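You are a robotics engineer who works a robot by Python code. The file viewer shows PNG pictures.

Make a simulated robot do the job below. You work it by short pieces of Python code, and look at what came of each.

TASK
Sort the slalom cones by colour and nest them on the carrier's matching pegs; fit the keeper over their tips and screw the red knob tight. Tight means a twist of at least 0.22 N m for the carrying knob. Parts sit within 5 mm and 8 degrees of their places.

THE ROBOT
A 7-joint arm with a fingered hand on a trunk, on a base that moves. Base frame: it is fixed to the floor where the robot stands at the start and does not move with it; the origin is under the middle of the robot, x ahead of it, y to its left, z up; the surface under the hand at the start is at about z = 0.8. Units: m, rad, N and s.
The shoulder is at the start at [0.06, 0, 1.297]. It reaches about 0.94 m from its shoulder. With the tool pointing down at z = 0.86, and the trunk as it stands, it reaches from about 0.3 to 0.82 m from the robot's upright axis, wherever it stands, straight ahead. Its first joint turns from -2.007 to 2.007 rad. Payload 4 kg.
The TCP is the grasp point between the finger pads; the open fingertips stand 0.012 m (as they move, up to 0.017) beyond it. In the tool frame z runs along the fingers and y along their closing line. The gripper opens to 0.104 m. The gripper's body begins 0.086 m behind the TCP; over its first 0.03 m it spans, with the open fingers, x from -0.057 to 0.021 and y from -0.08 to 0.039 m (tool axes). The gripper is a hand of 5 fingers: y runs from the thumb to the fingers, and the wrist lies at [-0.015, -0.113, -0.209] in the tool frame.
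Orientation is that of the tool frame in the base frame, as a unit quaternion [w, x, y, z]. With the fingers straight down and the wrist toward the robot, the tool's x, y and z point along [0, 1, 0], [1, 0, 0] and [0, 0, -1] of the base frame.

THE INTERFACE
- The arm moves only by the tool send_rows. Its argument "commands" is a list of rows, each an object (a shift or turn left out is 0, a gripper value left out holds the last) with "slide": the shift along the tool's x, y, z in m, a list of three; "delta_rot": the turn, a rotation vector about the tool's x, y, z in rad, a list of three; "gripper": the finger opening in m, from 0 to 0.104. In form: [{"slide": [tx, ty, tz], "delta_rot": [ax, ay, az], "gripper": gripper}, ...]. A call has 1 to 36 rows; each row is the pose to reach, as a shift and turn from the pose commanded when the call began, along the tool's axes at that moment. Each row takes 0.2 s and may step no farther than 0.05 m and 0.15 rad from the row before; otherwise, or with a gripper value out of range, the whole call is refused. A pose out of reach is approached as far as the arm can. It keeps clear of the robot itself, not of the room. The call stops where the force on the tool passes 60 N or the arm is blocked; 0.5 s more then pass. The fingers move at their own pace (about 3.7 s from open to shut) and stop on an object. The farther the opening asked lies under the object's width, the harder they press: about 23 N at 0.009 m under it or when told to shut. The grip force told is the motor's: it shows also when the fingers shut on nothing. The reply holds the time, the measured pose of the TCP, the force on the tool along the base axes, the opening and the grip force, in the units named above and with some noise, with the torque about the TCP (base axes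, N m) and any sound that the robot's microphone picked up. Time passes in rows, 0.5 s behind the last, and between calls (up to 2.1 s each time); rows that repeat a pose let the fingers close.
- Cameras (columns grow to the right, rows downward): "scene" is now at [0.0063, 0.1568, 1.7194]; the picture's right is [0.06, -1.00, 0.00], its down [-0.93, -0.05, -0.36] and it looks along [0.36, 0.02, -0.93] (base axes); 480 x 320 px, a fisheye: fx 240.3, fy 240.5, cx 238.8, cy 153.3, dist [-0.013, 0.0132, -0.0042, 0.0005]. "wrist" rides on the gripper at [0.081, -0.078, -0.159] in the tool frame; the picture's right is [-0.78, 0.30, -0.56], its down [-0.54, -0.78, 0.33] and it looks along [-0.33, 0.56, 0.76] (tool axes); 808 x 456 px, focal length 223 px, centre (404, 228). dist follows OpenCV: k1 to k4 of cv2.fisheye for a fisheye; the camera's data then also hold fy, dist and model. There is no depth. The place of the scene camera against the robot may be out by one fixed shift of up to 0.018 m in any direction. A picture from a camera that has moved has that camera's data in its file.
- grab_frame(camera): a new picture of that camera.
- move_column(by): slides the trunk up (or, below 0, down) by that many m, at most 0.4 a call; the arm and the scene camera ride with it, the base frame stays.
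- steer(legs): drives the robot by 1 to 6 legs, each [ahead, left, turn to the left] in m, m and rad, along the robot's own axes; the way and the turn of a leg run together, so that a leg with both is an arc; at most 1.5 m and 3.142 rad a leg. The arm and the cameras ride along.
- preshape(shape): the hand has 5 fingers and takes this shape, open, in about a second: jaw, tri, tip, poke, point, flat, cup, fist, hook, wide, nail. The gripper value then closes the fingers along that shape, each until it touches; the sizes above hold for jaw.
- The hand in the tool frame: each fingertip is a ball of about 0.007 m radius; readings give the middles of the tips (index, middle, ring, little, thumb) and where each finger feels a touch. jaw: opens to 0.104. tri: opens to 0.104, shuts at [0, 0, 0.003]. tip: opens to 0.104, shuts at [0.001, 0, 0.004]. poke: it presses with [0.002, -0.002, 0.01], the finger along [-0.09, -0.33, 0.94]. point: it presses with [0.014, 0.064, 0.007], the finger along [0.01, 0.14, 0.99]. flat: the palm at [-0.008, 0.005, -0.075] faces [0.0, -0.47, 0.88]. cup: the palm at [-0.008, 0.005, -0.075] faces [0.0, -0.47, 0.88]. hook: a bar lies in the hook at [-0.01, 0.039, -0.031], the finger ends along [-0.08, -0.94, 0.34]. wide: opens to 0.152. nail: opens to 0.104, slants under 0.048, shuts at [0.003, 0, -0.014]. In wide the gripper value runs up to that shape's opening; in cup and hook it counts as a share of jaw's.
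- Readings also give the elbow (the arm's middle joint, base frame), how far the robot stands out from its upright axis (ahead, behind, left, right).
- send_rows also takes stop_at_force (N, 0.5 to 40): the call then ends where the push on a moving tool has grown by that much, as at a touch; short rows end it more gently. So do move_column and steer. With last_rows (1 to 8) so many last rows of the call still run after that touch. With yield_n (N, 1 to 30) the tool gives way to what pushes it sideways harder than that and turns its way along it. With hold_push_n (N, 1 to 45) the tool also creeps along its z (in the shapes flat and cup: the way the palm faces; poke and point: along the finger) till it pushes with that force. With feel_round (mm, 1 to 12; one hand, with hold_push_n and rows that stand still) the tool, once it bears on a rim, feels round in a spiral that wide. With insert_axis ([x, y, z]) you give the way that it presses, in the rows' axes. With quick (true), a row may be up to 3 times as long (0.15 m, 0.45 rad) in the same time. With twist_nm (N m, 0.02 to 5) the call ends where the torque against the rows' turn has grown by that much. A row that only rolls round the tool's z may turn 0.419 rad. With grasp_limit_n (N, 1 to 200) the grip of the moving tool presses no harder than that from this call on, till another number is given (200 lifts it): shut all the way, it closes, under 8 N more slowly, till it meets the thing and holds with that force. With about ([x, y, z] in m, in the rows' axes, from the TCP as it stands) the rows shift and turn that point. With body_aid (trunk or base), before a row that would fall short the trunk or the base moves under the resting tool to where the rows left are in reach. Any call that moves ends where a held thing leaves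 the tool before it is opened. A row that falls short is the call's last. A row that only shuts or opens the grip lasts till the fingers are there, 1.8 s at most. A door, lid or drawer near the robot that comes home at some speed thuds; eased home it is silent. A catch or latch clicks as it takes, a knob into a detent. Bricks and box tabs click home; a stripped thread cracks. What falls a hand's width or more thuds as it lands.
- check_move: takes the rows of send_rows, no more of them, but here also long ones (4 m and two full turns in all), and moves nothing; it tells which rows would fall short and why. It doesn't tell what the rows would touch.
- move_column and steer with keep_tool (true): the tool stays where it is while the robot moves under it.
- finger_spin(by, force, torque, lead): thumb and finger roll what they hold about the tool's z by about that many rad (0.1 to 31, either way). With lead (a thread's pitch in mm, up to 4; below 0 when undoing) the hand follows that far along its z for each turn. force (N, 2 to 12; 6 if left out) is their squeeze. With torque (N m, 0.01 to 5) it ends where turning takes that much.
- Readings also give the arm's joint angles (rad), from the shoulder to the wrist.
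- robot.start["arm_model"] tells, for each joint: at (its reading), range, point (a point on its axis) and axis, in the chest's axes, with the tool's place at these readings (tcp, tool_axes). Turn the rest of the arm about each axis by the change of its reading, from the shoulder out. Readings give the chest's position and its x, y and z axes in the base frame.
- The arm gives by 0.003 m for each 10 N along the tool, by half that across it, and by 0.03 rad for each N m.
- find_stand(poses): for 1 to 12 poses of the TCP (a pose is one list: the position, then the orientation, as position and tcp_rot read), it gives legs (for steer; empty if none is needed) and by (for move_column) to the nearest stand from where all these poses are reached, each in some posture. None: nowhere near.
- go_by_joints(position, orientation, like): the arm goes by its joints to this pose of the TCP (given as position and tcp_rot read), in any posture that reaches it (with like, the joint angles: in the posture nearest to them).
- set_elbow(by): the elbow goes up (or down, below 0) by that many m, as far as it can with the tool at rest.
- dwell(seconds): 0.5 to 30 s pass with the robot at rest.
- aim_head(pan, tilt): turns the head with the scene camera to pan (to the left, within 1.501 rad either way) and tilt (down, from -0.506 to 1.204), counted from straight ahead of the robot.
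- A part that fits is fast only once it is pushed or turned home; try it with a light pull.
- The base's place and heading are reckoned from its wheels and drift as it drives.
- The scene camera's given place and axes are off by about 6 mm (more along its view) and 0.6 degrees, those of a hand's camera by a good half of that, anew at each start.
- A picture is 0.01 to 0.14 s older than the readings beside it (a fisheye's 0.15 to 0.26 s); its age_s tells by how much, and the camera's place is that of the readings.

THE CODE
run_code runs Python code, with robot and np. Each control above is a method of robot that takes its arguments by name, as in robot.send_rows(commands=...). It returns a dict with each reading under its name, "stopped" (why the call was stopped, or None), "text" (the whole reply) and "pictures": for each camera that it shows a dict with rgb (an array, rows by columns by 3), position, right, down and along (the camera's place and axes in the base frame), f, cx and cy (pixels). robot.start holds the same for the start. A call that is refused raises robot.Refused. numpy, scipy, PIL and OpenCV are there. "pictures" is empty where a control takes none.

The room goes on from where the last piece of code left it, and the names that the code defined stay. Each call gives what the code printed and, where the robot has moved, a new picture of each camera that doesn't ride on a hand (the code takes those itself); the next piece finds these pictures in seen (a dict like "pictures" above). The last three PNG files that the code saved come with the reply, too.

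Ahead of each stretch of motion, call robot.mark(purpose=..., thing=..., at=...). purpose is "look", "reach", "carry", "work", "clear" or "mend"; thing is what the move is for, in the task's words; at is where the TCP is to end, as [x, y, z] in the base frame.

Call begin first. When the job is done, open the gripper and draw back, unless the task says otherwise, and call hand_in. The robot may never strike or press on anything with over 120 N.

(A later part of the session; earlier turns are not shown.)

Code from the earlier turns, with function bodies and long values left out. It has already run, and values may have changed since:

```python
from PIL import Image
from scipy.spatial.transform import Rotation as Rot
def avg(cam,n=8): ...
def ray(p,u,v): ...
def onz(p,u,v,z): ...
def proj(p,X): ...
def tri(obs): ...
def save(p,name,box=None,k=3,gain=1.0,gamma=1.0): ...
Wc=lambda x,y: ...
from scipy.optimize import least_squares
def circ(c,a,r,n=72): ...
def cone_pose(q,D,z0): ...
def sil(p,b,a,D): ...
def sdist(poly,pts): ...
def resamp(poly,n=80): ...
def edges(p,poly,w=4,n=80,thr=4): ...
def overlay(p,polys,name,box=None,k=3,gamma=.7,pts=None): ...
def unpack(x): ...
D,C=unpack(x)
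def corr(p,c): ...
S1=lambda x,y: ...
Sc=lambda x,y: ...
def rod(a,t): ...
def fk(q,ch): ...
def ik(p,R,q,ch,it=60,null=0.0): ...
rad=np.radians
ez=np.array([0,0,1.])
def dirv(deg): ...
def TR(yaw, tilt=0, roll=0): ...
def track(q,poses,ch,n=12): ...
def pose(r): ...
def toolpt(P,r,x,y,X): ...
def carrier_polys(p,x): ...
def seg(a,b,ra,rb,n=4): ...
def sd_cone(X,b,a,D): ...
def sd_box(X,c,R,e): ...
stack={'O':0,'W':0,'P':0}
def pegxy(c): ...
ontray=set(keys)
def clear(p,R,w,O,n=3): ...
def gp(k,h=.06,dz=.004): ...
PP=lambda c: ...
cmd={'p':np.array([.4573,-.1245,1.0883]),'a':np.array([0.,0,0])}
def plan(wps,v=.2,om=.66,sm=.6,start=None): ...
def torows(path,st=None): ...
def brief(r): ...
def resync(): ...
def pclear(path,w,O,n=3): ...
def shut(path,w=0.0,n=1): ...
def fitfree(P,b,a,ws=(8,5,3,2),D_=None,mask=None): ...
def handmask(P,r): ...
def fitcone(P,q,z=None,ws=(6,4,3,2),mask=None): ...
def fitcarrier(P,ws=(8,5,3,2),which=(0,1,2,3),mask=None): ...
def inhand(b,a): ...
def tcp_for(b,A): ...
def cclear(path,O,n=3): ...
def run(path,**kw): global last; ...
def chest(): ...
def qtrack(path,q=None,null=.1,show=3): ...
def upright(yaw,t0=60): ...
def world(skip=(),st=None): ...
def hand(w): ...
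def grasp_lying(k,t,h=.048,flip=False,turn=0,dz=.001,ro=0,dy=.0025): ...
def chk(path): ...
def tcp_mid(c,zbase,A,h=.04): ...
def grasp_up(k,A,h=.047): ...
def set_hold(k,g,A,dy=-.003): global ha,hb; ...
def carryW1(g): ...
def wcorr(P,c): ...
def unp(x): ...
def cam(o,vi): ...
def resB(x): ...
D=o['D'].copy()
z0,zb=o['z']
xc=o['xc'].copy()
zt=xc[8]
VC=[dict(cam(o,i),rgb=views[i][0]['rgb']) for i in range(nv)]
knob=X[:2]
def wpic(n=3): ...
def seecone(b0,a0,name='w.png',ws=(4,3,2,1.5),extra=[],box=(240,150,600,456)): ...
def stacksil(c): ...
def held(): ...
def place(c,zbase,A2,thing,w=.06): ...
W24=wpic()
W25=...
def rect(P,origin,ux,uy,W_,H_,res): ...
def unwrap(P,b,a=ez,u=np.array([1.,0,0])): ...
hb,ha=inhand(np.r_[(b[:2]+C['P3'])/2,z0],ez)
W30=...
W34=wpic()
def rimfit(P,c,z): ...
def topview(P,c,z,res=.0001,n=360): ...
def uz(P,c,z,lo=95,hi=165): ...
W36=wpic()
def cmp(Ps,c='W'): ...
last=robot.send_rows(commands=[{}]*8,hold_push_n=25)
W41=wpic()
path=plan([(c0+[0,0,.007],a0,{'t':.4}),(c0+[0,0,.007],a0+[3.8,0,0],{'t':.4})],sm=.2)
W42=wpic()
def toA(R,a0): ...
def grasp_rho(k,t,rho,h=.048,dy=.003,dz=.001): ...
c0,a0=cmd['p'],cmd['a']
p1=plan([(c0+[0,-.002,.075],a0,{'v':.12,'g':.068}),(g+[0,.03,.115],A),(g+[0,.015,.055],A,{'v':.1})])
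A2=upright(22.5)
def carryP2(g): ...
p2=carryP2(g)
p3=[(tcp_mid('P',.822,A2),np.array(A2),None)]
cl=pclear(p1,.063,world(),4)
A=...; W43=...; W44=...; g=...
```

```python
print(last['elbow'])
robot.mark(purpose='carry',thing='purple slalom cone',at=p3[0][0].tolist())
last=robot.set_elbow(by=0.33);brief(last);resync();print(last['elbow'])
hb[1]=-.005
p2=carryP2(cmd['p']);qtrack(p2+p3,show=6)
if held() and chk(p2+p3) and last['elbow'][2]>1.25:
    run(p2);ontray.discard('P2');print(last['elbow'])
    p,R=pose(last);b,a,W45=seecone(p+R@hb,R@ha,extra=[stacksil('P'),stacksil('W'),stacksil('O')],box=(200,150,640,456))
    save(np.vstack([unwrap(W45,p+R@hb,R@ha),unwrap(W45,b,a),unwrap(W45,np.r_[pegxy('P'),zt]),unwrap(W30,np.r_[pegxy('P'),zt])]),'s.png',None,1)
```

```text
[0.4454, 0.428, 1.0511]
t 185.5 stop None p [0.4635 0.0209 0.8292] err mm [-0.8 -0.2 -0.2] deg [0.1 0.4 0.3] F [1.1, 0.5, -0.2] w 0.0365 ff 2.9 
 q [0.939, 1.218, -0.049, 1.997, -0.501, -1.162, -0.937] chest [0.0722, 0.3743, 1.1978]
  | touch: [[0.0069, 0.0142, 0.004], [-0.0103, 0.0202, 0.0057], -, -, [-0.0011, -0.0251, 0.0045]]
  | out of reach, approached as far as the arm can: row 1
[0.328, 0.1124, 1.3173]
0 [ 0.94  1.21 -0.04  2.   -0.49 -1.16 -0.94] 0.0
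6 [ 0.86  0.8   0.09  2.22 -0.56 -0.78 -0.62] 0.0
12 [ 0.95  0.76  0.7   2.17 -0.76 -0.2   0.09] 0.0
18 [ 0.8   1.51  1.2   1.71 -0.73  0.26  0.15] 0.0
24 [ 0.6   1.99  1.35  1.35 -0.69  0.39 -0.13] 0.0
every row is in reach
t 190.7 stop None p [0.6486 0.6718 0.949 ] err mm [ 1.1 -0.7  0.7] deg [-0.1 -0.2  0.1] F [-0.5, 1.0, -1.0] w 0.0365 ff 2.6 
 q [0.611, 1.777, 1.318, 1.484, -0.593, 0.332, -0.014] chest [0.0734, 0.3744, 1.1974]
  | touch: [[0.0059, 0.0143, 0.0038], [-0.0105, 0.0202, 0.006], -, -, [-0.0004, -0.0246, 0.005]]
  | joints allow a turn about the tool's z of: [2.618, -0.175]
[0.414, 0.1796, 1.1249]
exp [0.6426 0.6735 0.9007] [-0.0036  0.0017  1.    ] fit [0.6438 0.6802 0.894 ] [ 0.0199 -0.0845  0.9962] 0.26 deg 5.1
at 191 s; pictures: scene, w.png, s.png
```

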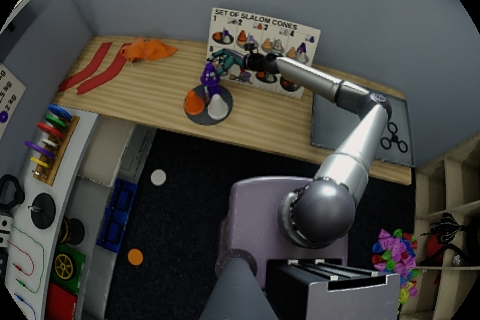

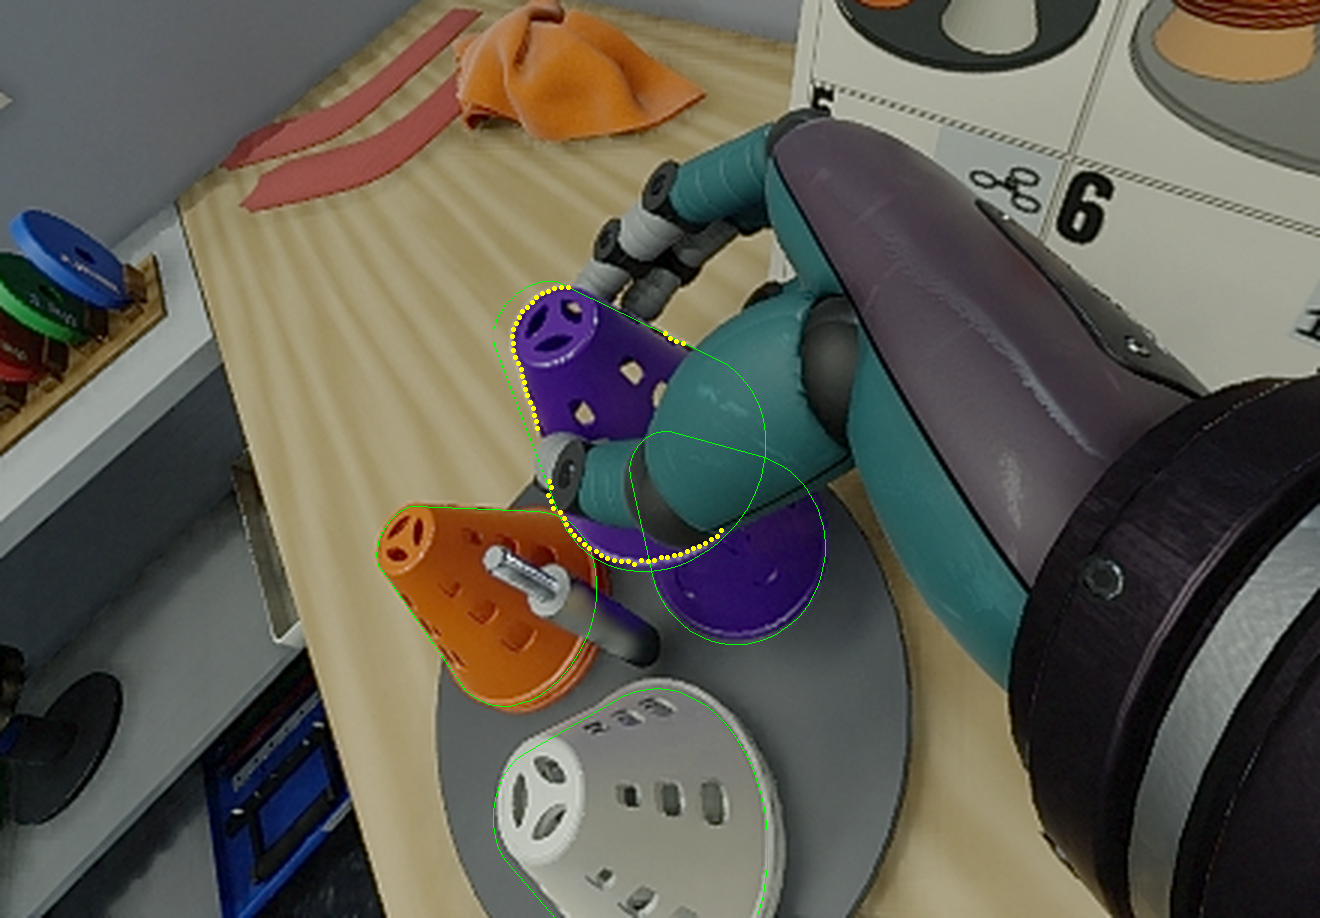

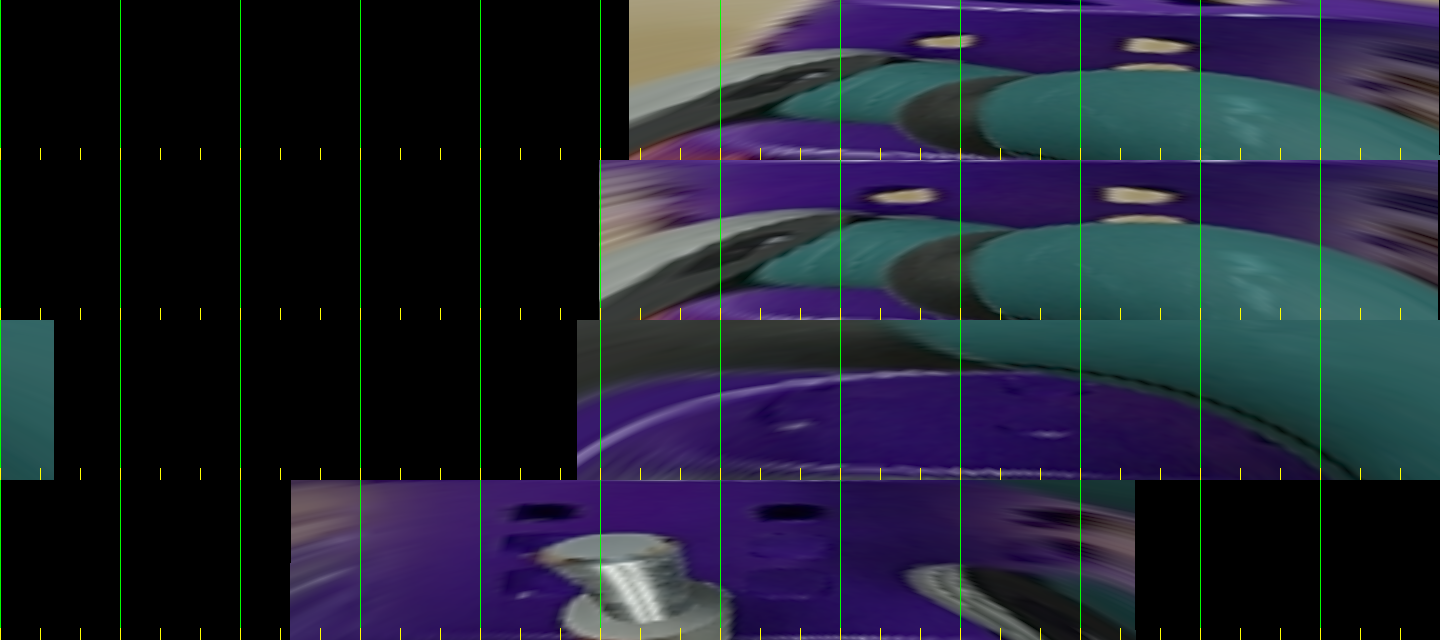

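```python
am=(a+R@ha);am/=np.linalg.norm(am);bm=b+a*.06-am*.06-np.array([0,.002,-.002])
hb,ha=inhand(bm,am);A2=upright(24);print(A2)
W46=place('P',.8215,A2,'purple slalom cone',w=.058)
overlay(W46,[proj(W46,circ(np.r_[pegxy(c),zt+i*.006],ez,D[0])) for c in 'OWP' for i in range(stack[c])]+[proj(W46,circ(np.r_[pegxy(c),zt+(stack[c]-1)*.006+.08],ez,.012)) for c in 'OWP']+[proj(W46,circ(np.r_[xc[:2],.921],ez,.004))],'w.png',(250,190,500,456),5.5)
save(np.hstack([topview(W46,c,z) for c,z in (('W',.902),('O',.902),('P',.896))]),'s.png',None,1)
```

```text
(24, np.float64(59.8499507453516), np.float64(0.9503231945660224))
[(20, 'curl', 'sheet', 7), (20, 'fing', 'post', 6)]
every row is in reach
t 192.7 stop None p [0.6456 0.6731 0.874 ] err mm [ 0.6  0.3 -0.8] deg [ 0.2 -0.1 -0.2] F [0.4, -0.8, 0.3] w 0.0365 ff 3.1 
 q [0.578, 1.922, 1.306, 1.358, -0.621, 0.386, -0.161] chest [0.0734, 0.3743, 1.1974]
  | touch: [[0.0068, 0.0133, 0.0036], [-0.009, 0.0197, 0.0057], -, -, [-0.0005, -0.024, 0.0047]]
  | joints allow a turn about the tool's z of: [2.443, 0.0]
t 194.3 stop None p [0.6456 0.6731 0.8741] err mm [0.  0.  0.1] deg [ 0.1 -0.1 -0.3] F [0.7, -0.5, 0.0] w 0.0564 ff 0.1 
 q [0.578, 1.922, 1.306, 1.358, -0.621, 0.386, -0.159] chest [0.0734, 0.3743, 1.1974]
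  | mean force: [-0.08, 0.04, 0.13]
  | joints allow a turn about the tool's z of: [2.443, 0.0]
at 194 s; pictures: scene, w.png, s.png
```

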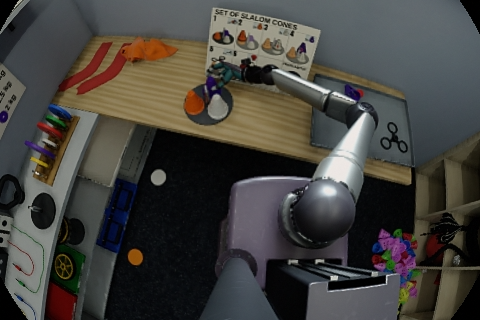

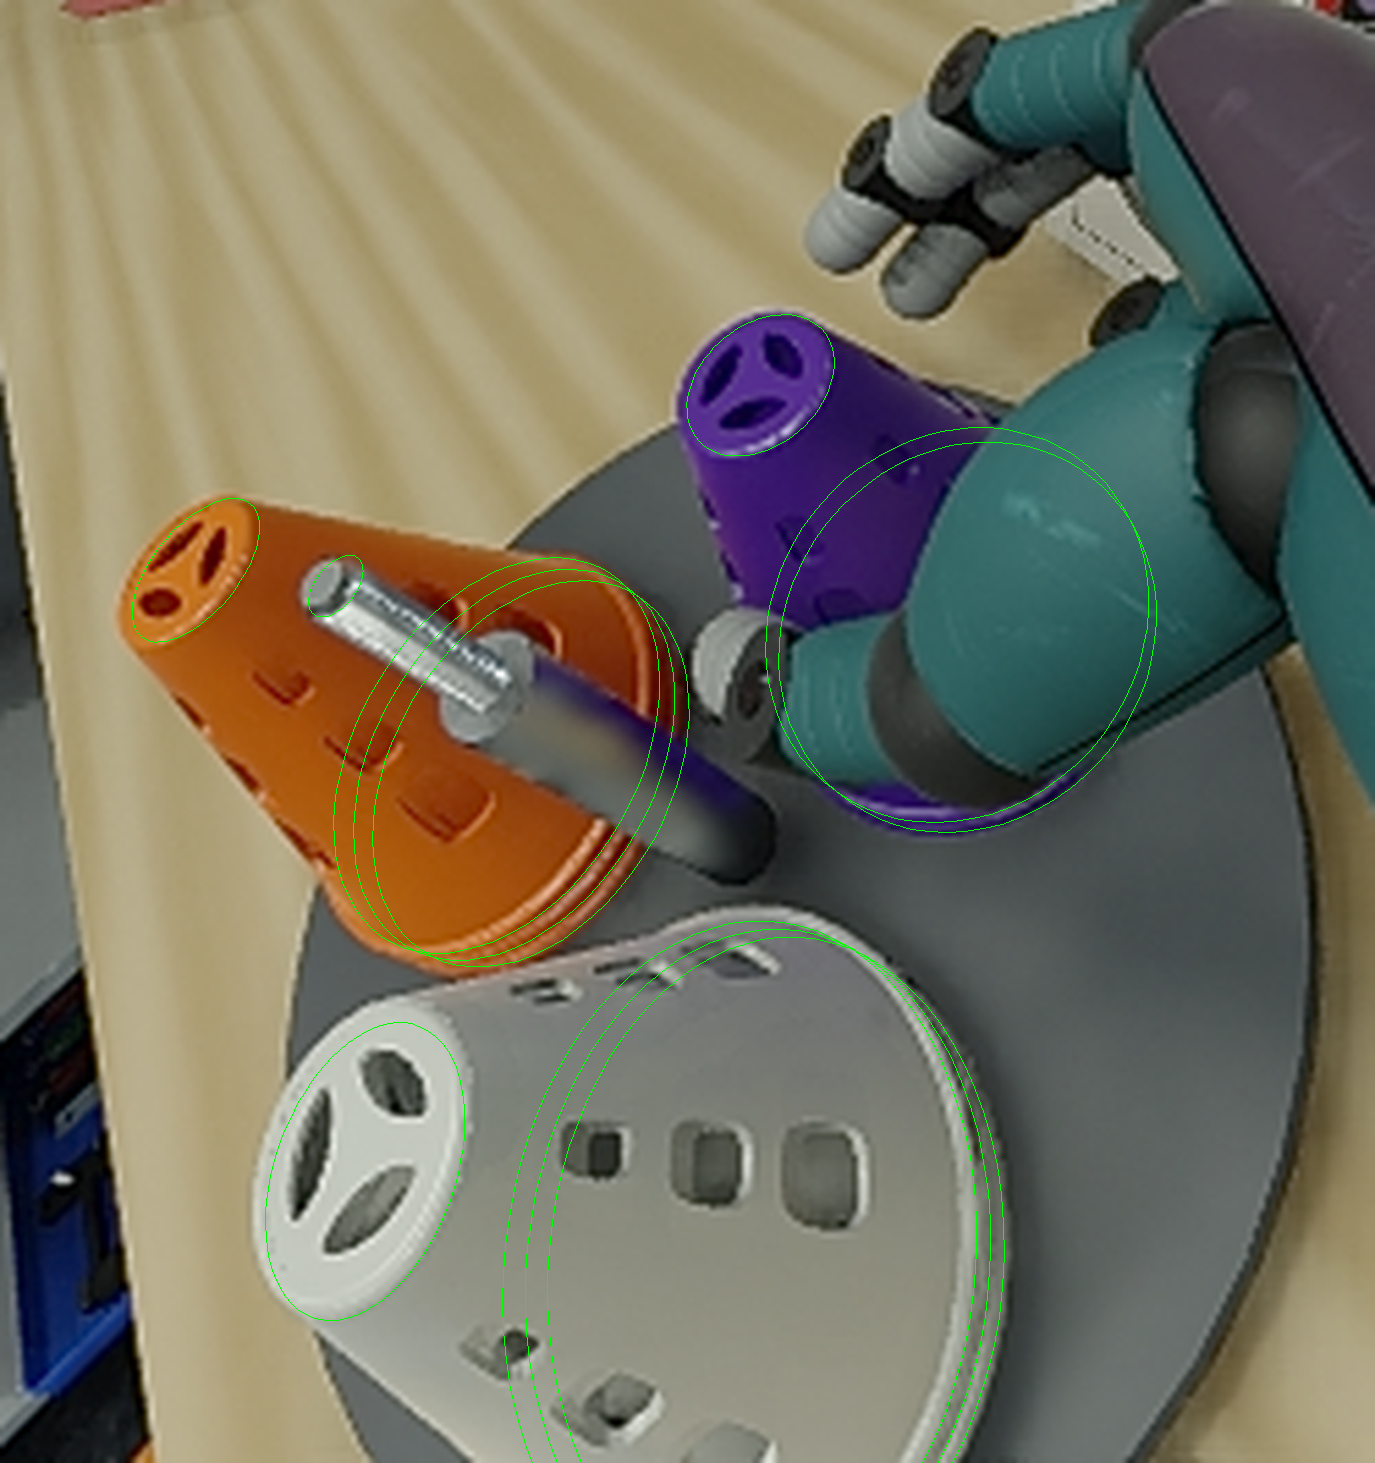

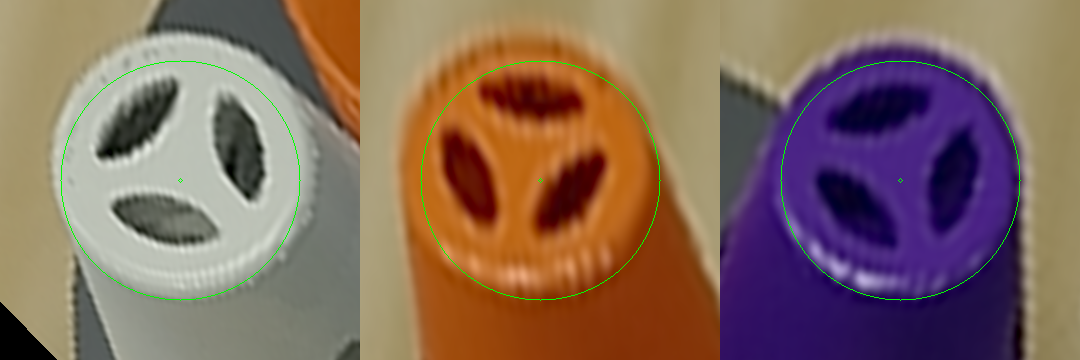

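```python
X,e=tri([(VC[0],30+1137/4,60+397/4),(VC[1],275/2,147/2),(W25,240+750/3,150+112/3)]);print('knob',X,e)
for P in (W24,W25,W43,VC[7]):
    q,e=fitcone(P,C['P1'],ws=(3,2,2),mask=handmask(P,{'position':P['position']-0,'tcp_rot':[1,0,0,0],'width':.06}) if False else None);print(q,e)
_w=world
def world(skip=(),st=None):
    O=_w(skip,st)
    if 'knob' in O: O['knob']=lambda X:np.minimum(sd_cone(X,np.r_[knob,.823],ez,[.0185,.0185,.017]),sd_cone(X,np.r_[knob,z0],ez,[.012,.012,.02]))
    return O
for h in (.062,.066,.070):
  for t in (0,-5):
    for dy in (0,-.004):
        g,A=grasp_lying('P1',t,h=h,dy=dy,dz=.002);print(h,t,dy,clear(g,TR(*A),.05,world(),5))
ims=[]
for P,box in ((VC[1],(60,20,200,130)),(W25,(440,150,580,260)),(W44,(370,110,510,220))):
    overlay(P,[proj(P,circ(np.r_[knob,z],ez,r_)) for z,r_ in ((.839,.018),(.824,.018),(z0,.011))],'w.png',box,4.5);ims.append(np.asarray(Image.open('w.png')))
Image.fromarray(np.hstack(ims)).save('w.png')
```

```text
knob [0.6941 0.0284 0.8436] [array([ 0.5, -0.8]), array([-1.3,  1.2]), array([-0.2,  0.9])]
[0.6646 0.0785 0.029 ] 0.38468350656236006
[0.6636 0.0775 0.0515] 0.3730963780331316
[0.6604 0.0795 0.0438] 0.23251566722256006
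[0.6639 0.0769 0.063 ] 0.25265465670089743
0.062 0 0 [(-3, 'curl', 'P1'), (-2, 'fing', 'knob'), (4, 'fing', 'P1'), (14, 'fing', 'table'), (15, 'fing', 'rim')]
0.062 0 -0.004 [(-4, 'curl', 'P1'), (0, 'fing', 'P1'), (1, 'fing', 'knob'), (14, 'fing', 'table'), (16, 'fing', 'rim')]
0.062 -5 0 [(-1, 'fing', 'knob'), (2, 'curl', 'P1'), (3, 'fing', 'P1'), (8, 'cam', 'wall'), (13, 'fing', 'table')]
0.062 -5 -0.004 [(0, 'fing', 'P1'), (1, 'curl', 'P1'), (2, 'fing', 'knob'), (9, 'cam', 'wall'), (13, 'fing', 'table')]
0.066 0 0 [(-1, 'curl', 'P1'), (1, 'fing', 'knob'), (5, 'fing', 'P1'), (12, 'fing', 'rim'), (13, 'fing', 'table')]
0.066 0 -0.004 [(-3, 'curl', 'P1'), (1, 'fing', 'P1'), (3, 'fing', 'knob'), (12, 'fing', 'rim'), (13, 'fing', 'table')]
0.066 -5 0 [(2, 'fing', 'knob'), (3, 'curl', 'P1'), (4, 'cam', 'wall'), (5, 'fing', 'P1'), (11, 'fing', 'rim')]
0.066 -5 -0.004 [(1, 'fing', 'P1'), (2, 'curl', 'P1'), (5, 'cam', 'wall'), (5, 'fing', 'knob'), (12, 'fing', 'rim')]
0.07 0 0 [(0, 'curl', 'P1'), (4, 'fing', 'knob'), (6, 'fing', 'P1'), (8, 'fing', 'rim'), (11, 'fing', 'table')]
0.07 0 -0.004 [(-2, 'curl', 'P1'), (2, 'fing', 'P1'), (6, 'fing', 'knob'), (9, 'fing', 'rim'), (11, 'fing', 'table')]
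0.07 -5 0 [(0, 'cam', 'wall'), (4, 'curl', 'P1'), (6, 'fing', 'P1'), (6, 'fing', 'knob'), (7, 'fing', 'rim')]
0.07 -5 -0.004 [(1, 'cam', 'wall'), (2, 'fing', 'P1'), (3, 'curl', 'P1'), (8, 'fing', 'knob'), (8, 'fing', 'rim')]
at 194 s; pictures: w.png
```

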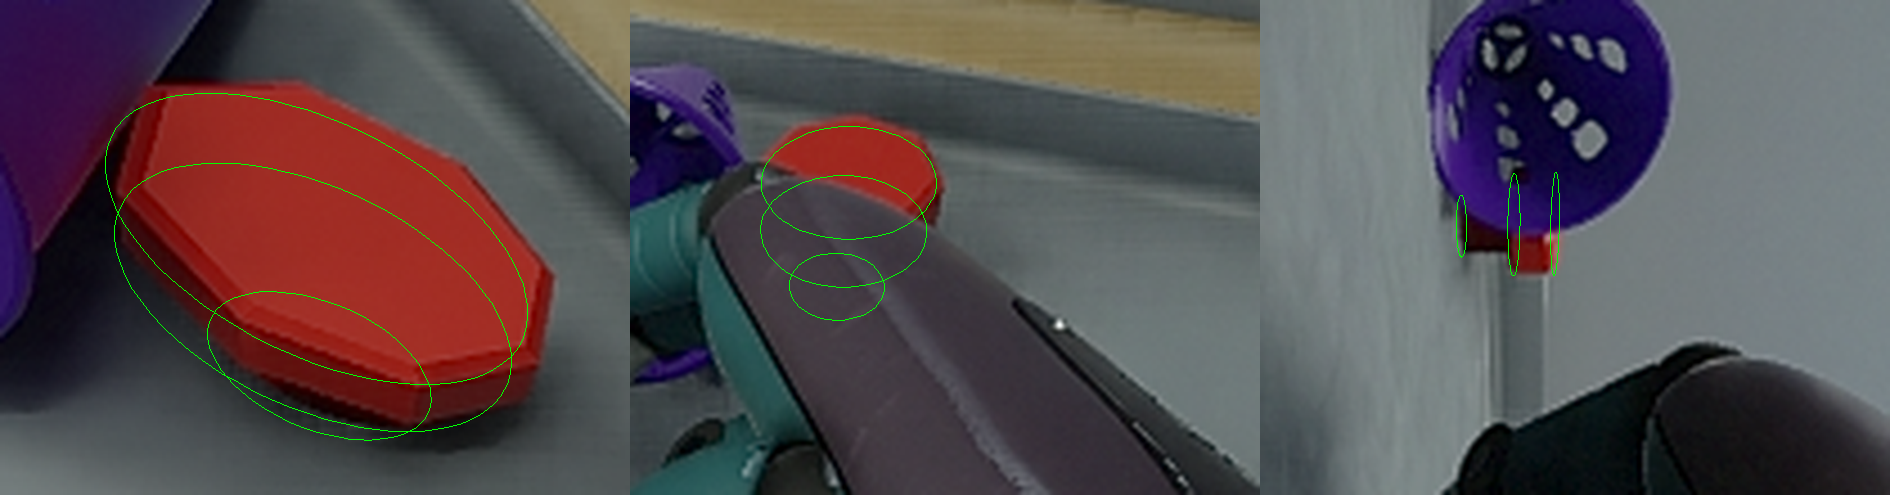

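```python
knob=np.array([.6955,.0295])
def world(skip=(),st=None):
    O=_w(skip,st)
    if 'knob' in O: O['knob']=lambda X:np.minimum(sd_cone(X,np.r_[knob,.824],ez,[.0185,.0185,.018]),sd_cone(X,np.r_[knob,z0],ez,[.011,.011,.02]))
    return O
for h in (.014,.02):
  for t in (10,20,30):
    for rho in (-25,-32):
        g,A=grasp_rho('P1',t,rho,h=h,dy=.004);print(h,t,rho,np.round(A),clear(g,TR(*A),.088,world(),5))
```

```text
0.014 10 -25 [-75.   8. -24.] [(0, 'fing', 'P1'), (9, 'fing', 'table'), (10, 'fing', 'knob'), (21, 'curl', 'P1'), (37, 'cam', 'sheet')]
0.014 10 -32 [-72.   6. -30.] [(0, 'fing', 'P1'), (4, 'fing', 'table'), (16, 'fing', 'knob'), (21, 'curl', 'P1'), (24, 'cam', 'sheet')]
0.014 20 -25 [-71.  17. -25.] [(-1, 'fing', 'P1'), (8, 'fing', 'knob'), (9, 'fing', 'table'), (25, 'curl', 'P1'), (41, 'palm', 'P1')]
0.014 20 -32 [-67.  15. -31.] [(-1, 'fing', 'P1'), (4, 'fing', 'table'), (14, 'fing', 'knob'), (25, 'curl', 'P1'), (41, 'palm', 'P1')]
0.014 30 -25 [-66.  26. -26.] [(-2, 'fing', 'P1'), (7, 'fing', 'knob'), (9, 'fing', 'table'), (27, 'curl', 'P1'), (44, 'curl', 'knob')]
0.014 30 -32 [-61.  23. -33.] [(-2, 'fing', 'P1'), (4, 'fing', 'table'), (13, 'fing', 'knob'), (27, 'curl', 'P1'), (44, 'palm', 'P1')]
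0.02 10 -25 [-75.   8. -24.] [(1, 'fing', 'P1'), (7, 'fing', 'table'), (8, 'fing', 'knob'), (15, 'curl', 'P1'), (35, 'cam', 'sheet')]
0.02 10 -32 [-72.   6. -30.] [(1, 'fing', 'P1'), (2, 'fing', 'table'), (14, 'fing', 'knob'), (15, 'curl', 'P1'), (21, 'cam', 'sheet')]
0.02 20 -25 [-71.  17. -25.] [(-2, 'fing', 'P1'), (6, 'fing', 'knob'), (7, 'fing', 'table'), (19, 'curl', 'P1'), (37, 'palm', 'P1')]
0.02 20 -32 [-67.  15. -31.] [(-2, 'fing', 'P1'), (2, 'fing', 'table'), (12, 'fing', 'knob'), (19, 'curl', 'P1'), (36, 'palm', 'P1')]
0.02 30 -25 [-66.  26. -26.] [(-3, 'fing', 'P1'), (5, 'fing', 'knob'), (7, 'fing', 'table'), (21, 'curl', 'P1'), (38, 'curl', 'knob')]
0.02 30 -32 [-61.  23. -33.] [(-3, 'fing', 'P1'), (2, 'fing', 'table'), (11, 'fing', 'knob'), (21, 'curl', 'P1'), (39, 'palm', 'P1')]
at 194 s; pictures: none, as the robot has not moved
```

```python
g,A=grasp_rho('P1',6,-24,h=.016,dy=0.0,dz=.002);print(A,clear(g,TR(*A),.1,world(),7))
c0,a0=cmd['p'],cmd['a'];zt_=TR(*A)[:,2]
p1=plan([(c0+[.003,-.02,.07],a0+[-1,-3,0],{'v':.12}),([.62,.55,.97],(8,50,-2),{}),([.60,.25,.97],(-50,20,-12),{'g':.1}),(g+[-.015,.025,.12],A),(g+[0,.016,.06],A,{'v':.1})])
cl=pclear(p1[:9],.057,world(),3)+pclear(p1[9:],.1,world(),4);print(len(p1),cl)
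ok=chk(p1+[(g,np.array(A),None)]);qtrack(p1,show=5)
```

```text
[-76.7405   4.0619 -22.7871] [(6, 'fing', 'table'), (7, 'fing', 'P1'), (11, 'fing', 'knob'), (18, 'curl', 'P1'), (30, 'cam', 'sheet'), (38, 'palm', 'P1'), (48, 'curl', 'knob')]
25 [(6, 'fing', 'pegP', 0), (21, 'curl', 'sheet', 0), (25, 'fing', 'post', 1), (28, 'cam', 'sheet', 15), (32, 'fing', 'P1', 15), (69, 'fing', 'sheet', 3), (110, 'curl', 'sheet', 0)]
every row is in reach
0 [ 0.57  1.91  1.3   1.35 -0.61  0.39 -0.15] 0.0
5 [ 0.75  1.51  1.13  1.73 -0.57  0.1   0.1 ] 0.0
10 [ 0.76  0.91  0.7   2.18 -0.14 -0.58  0.21] 0.0
15 [ 0.5   0.72  0.37  2.17  0.64 -0.78 -0.01] 0.0
20 [ 0.32  0.98  0.15  1.62  1.38 -0.96 -0.57] 0.0
24 [ 0.31  1.12  0.13  1.5   1.36 -0.96 -0.55] 0.0
at 194 s; pictures: scene
```

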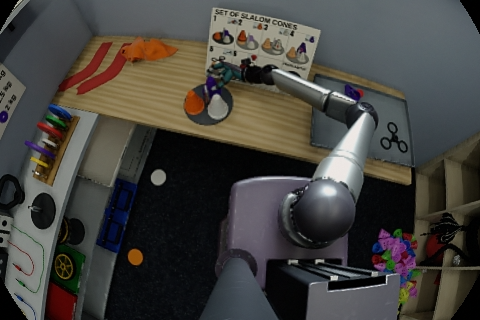

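```python
robot.mark(purpose='reach',thing='purple slalom cone',at=g.tolist())
run(p1)
W47=wpic()
q,e=fitcone(W47,C['P1'],ws=(4,3,2),mask=handmask(W47,last));print(q,q-C['P1'],e)
overlay(W47,[sil(W47,*cone_pose(q,D,z0),D)]+[proj(W47,circ(np.r_[knob,z],ez,r_)) for z,r_ in ((.841,.018),(z0,.01))],'w.png',(240,150,600,456),4)
```

```text
t 199.7 stop None p [0.6773 0.0938 0.9005] err mm [-0.8 -0.8 -0.5] deg [-0.2  0.1 -0.1] F [0.5, -0.6, 0.2] w 0.0969 ff 0.0 
 q [0.356, 1.126, 0.185, 1.506, 1.323, -0.998, -0.55] chest [0.0736, 0.3739, 1.1974]
  | joints allow a turn about the tool's z of: [4.887, -4.538]
[0.6628 0.0774 0.0435] [-0.0006  0.001  -0.0198] 0.26264306028451123
at 200 s; pictures: scene, w.png
```

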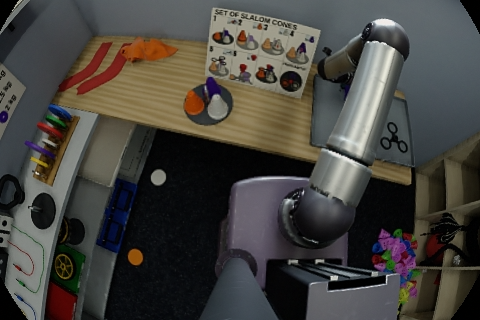

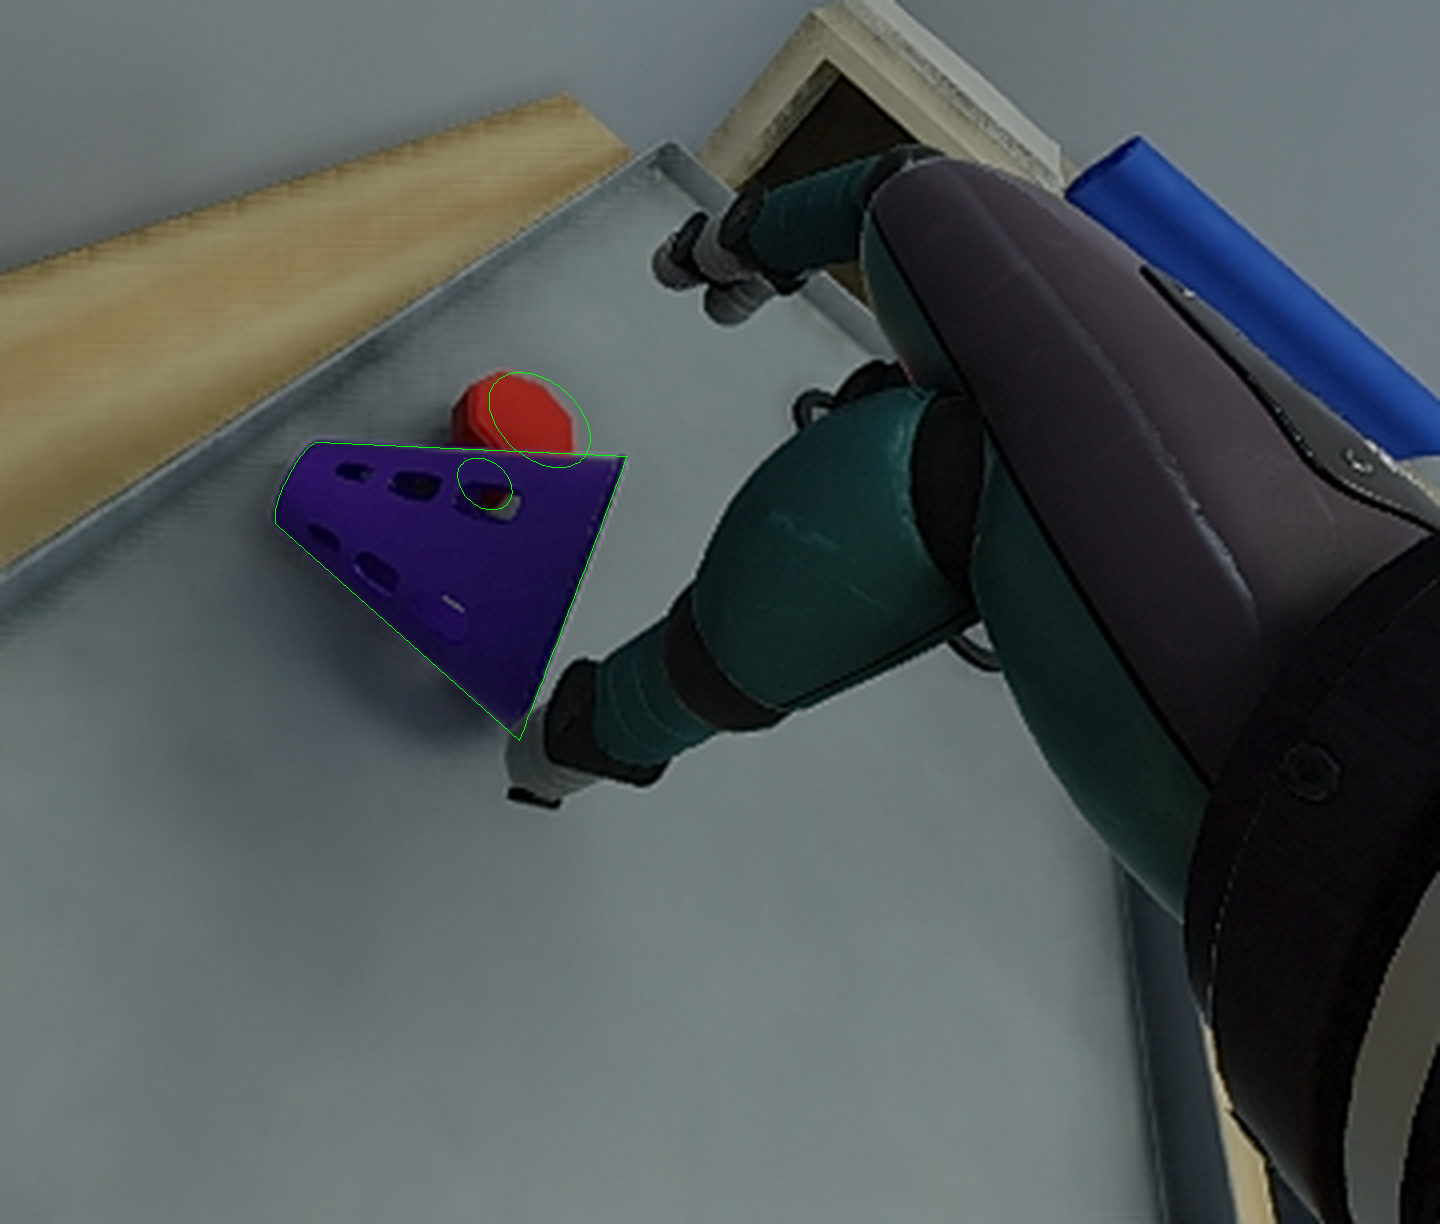

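```python
X,e=tri([(VC[0],30+1137/4,60+397/4),(VC[1],275/2,147/2),(W25,240+750/3,150+112/3),(W47,240+520/4,150+421/4)]);print('knob',X,e);knob=X[:2]
C['P1']=q;g,A=grasp_rho('P1',6,-23,h=.017,dy=0.0,dz=.002)
path=plan([(g,A)],v=.07,sm=.4);print(pclear(path,.097,world(),4))
run(shut(path,0.0,2),grasp_limit_n=3);print(last['fingertips'])
b,a,W48=seecone(*cone_pose(q,D,z0),extra=[lambda P:proj(P,circ(X,ez,.018))])
```

```text
knob [0.6998 0.03   0.8363] [array([ 0.3, -0.9]), array([2.4, 0.7]), array([-1.2,  2.4]), array([ 0.5, -0.2])]
[(7, 'fing', 'P1', 6), (7, 'fing', 'table', 6), (26, 'cam', 'sheet', 2)]
t 204.3 stop None p [0.6784 0.0794 0.8417] err mm [-0.1  0.1  1. ] deg [ 0.  -0.2 -0.2] F [0.9, -0.5, -0.2] w 0.0617 ff 2.9 
 q [0.365, 1.278, 0.164, 1.388, 1.3, -0.976, -0.504] chest [0.0736, 0.3738, 1.1974]
  | mean force: [0.11, -0.2, 0.06]
  | touch: [[0.0075, 0.0285, 0.0033], [-0.0103, 0.0352, 0.004], -, -, [-0.0018, -0.0335, 0.0]]
  | joints allow a turn about the tool's z of: [4.712, -4.363]
[[0.0087, 0.0331, 0.0045], [-0.0078, 0.0395, 0.0039], [-0.0254, -0.0057, -0.0601], [-0.0357, -0.0067, -0.0663], [-0.0003, -0.0397, 0.0028]]
exp [0.6628 0.0774 0.8407] [ 0.9489  0.0413 -0.3127] fit [0.6627 0.0746 0.8388] [ 0.9548  0.069  -0.2892] 0.2 deg 2.1
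at 204 s; pictures: scene, w.png
```

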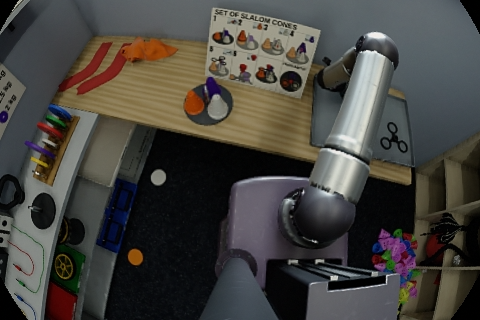

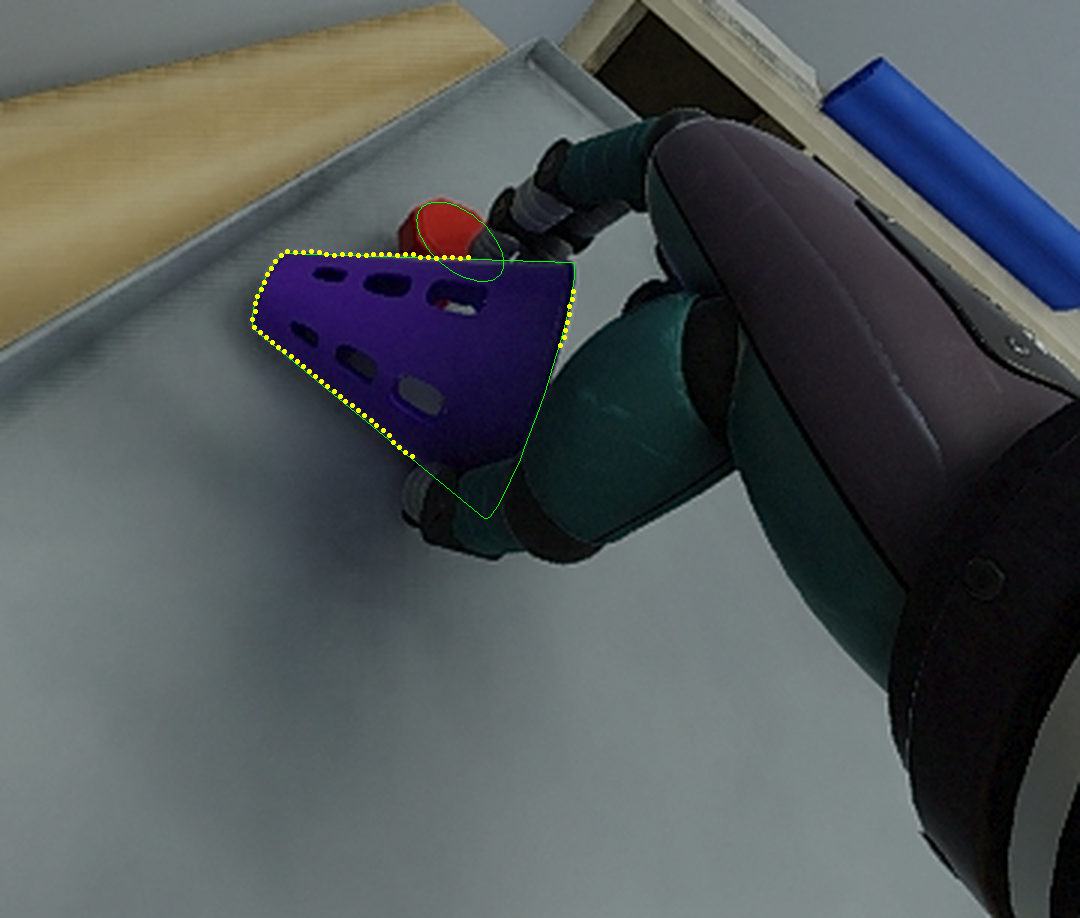

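```python
hb,ha=inhand(*cone_pose(q,D,z0))
c0,a0=cmd['p'].copy(),cmd['a'].copy();A1=a0+[85,0,0];e1=np.array([.54,.115,c0[2]+.001])
path=plan([(c0+[-.004,.025,.012],a0,{'v':.06}),(e1+[0,0,.012],A1),(e1,A1,{'v':.04})],sm=.5)
c1,c2=pclear(path,.065,world(('P1','table'))),cclear(path,world(('P1','table')));print(len(path),c1,c2)
if chk(path):
    robot.mark(purpose='carry',thing='purple slalom cone',at=e1.tolist())
    run(path);run(shut([],.092))
    p,R=pose(last);b=p+R@hb;a=R@ha
    W49=wpic();q0_=np.r_[b[:2],np.arctan2(a[1],a[0])]
    q,e=fitcone(W49,q0_,ws=(8,5,3,2),mask=handmask(W49,last));print(q,q-q0_,e)
    overlay(W49,[sil(W49,*cone_pose(q,D,z0),D)],'w.png',(240,150,600,456),3)
    save(np.roll(unwrap(W49,*cone_pose(q,D,z0),ez),720,1),'s.png',None,1)
```

```text
18 [(6, 'fing', 'knob', 0), (17, 'cam', 'sheet', 2), (72, 'fing', 'rim', 17)] [(8, 'knob', 0), (18, 'rim', 0), (88, 'wall', 0)]
every row is in reach
t 209.0 stop None p [0.539  0.1174 0.843 ] err mm [-1.   2.4  0.3] deg [0.  0.1 0. ] F [0.4, 0.5, -0.5] w 0.0616 ff 3.4 
 q [0.899, 1.159, -0.038, 1.81, -1.175, -0.984, 0.29] chest [0.0733, 0.3745, 1.1981]
  | touch: [[0.0077, 0.0284, 0.0035], [-0.0113, 0.0341, 0.0029], -, -, [-0.0016, -0.0338, -0.0003]]
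  | joints allow a turn about the tool's z of: [1.92, -4.887]
t 210.6 stop None p [0.539  0.1174 0.843 ] err mm [0. 0. 0.] deg [0.  0.1 0. ] F [-0.9, -0.6, 0.6] w 0.0919 ff 0.0 
 q [0.899, 1.159, -0.038, 1.81, -1.175, -0.984, 0.29] chest [0.0733, 0.3744, 1.1981]
  | mean force: [-0.02, 0.01, 0.08]
  | joints allow a turn about the tool's z of: [1.92, -4.887]
[0.5397 0.1003 1.4896] [-0.     -0.0014 -0.0386] 0.37568307386401034
at 211 s; pictures: scene, w.png, s.png
```

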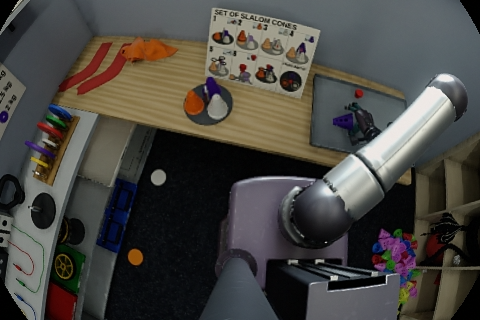

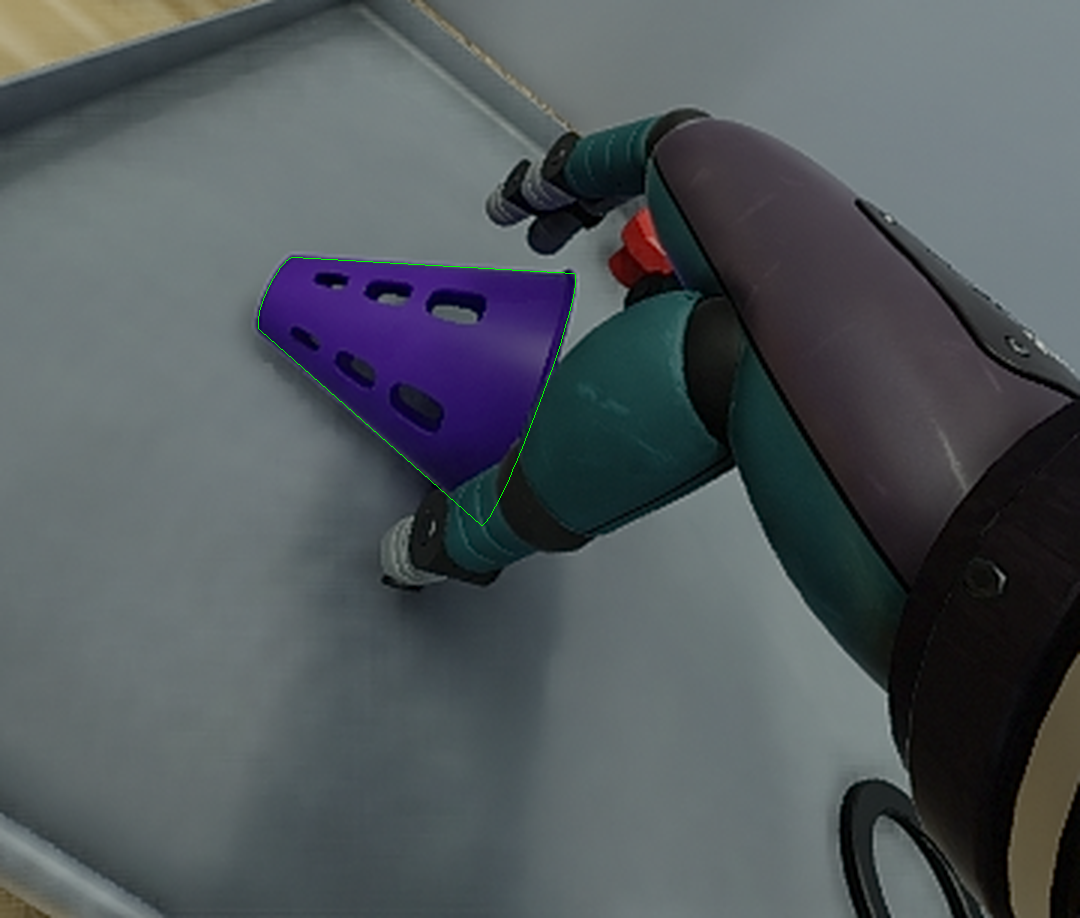

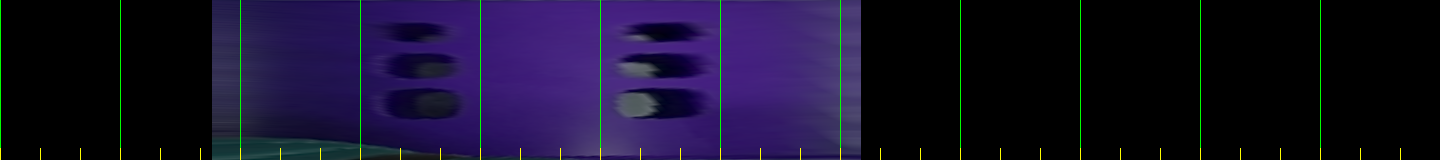

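```python
C['P1']=q;g,A=grasp_rho('P1',-46,-8,h=.046,dy=.0025);set_hold('P1',g,A,-.003)
c0,a0=cmd['p'].copy(),cmd['a'].copy()
path=plan([((c0+g)/2+[0,0,.003],(a0+A)/2),(g,A,{'g':.074})],sm=.5)
cl=pclear(path[:6],.09,world(),3)+pclear(path[6:],.074,world(),3);print(len(path),cl)
A2=upright(24)
if chk(path) and min(c[0] for c in cl)>=0:
    robot.mark(purpose='reach',thing='purple slalom cone',at=g.tolist())
    run(shut(path,0.0,2),grasp_limit_n=3);print(last['fingertips'])
    p,R=pose(last);b,a,W50=seecone(p+R@hb,R@ha,'w0.png')
    g=cmd['p']
    p2=plan([(g+[.005,0.01,.075],np.add(A,[1,3,0]),{'v':.12}),([.59,.42,.975],(10,15,-5)),(tcp_mid('P',.924,A2)+[0,-.035,0],np.add(A2,[0,-3,0])),(tcp_mid('P',.908,A2),A2,{'v':.1})]);p3=[(tcp_mid('P',.828,A2),np.array(A2),None)]
    c2=cclear(p2,world(('P1','table')));print(c2,pclear(p2,.04,world(('P1','table'))))
    if held() and chk(p2+p3) and c2[0][0]>5:
        robot.mark(purpose='carry',thing='purple slalom cone',at=p3[0][0].tolist())
        run(p2);ontray.discard('P1');print(last['elbow'])
        p,R=pose(last);b,a,W51=seecone(p+R@hb,R@ha,extra=[stacksil('P'),stacksil('W'),stacksil('O')],box=(200,150,640,456))
        save(np.vstack([unwrap(W51,p+R@hb,R@ha),unwrap(W51,b,a),unwrap(W51,np.r_[pegxy('P'),zt+.0065]),unwrap(W46,np.r_[pegxy('P'),zt+.007])]),'s.png',None,1,gain=1.5)
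```

```text
10 [(2, 'curl', 'P1', 3), (6, 'fing', 'P1', 0), (11, 'fing', 'table', 0), (8, 'fing', 'P1', 0), (12, 'fing', 'table', 2)]
every row is in reach
t 215.5 stop None p [0.5463 0.1459 0.8298] err mm [ 0.8 -0.4 -0.3] deg [-0.  -0.2  0.2] F [-0.1, -0.3, 0.7] w 0.0536 ff 3.1 
 q [0.237, 1.225, -0.054, 2.009, 0.449, -1.143, -0.843] chest [0.0727, 0.3746, 1.1982]
  | mean force: [-0.05, -0.17, -0.1]
  | touch: [[0.0052, 0.0237, 0.0012], [-0.0099, 0.0304, 0.0036], -, -, [-0.0034, -0.0331, -0.0004]]
  | joints allow a turn about the tool's z of: [5.411, -4.363]
[[0.0079, 0.0284, 0.0039], [-0.0088, 0.0358, 0.0042], [-0.0253, -0.006, -0.0613], [-0.0354, -0.007, -0.0655], [-0.0002, -0.0376, 0.0029]]
exp [0.5403 0.0999 0.8404] [ 0.074   0.9468 -0.3132] fit [0.5372 0.1011 0.8447] [ 0.1798  0.9084 -0.3775] 0.35 deg 7.4
[(12, 'post', 22), (20, 'pegP', 19), (43, 'pegW', 19)] [(40, 'fing', 'post', 22), (46, 'fing', 'pegP', 22), (54, 'cam', 'rim', 0)]
at 216 s; pictures: scene, w0.png
```

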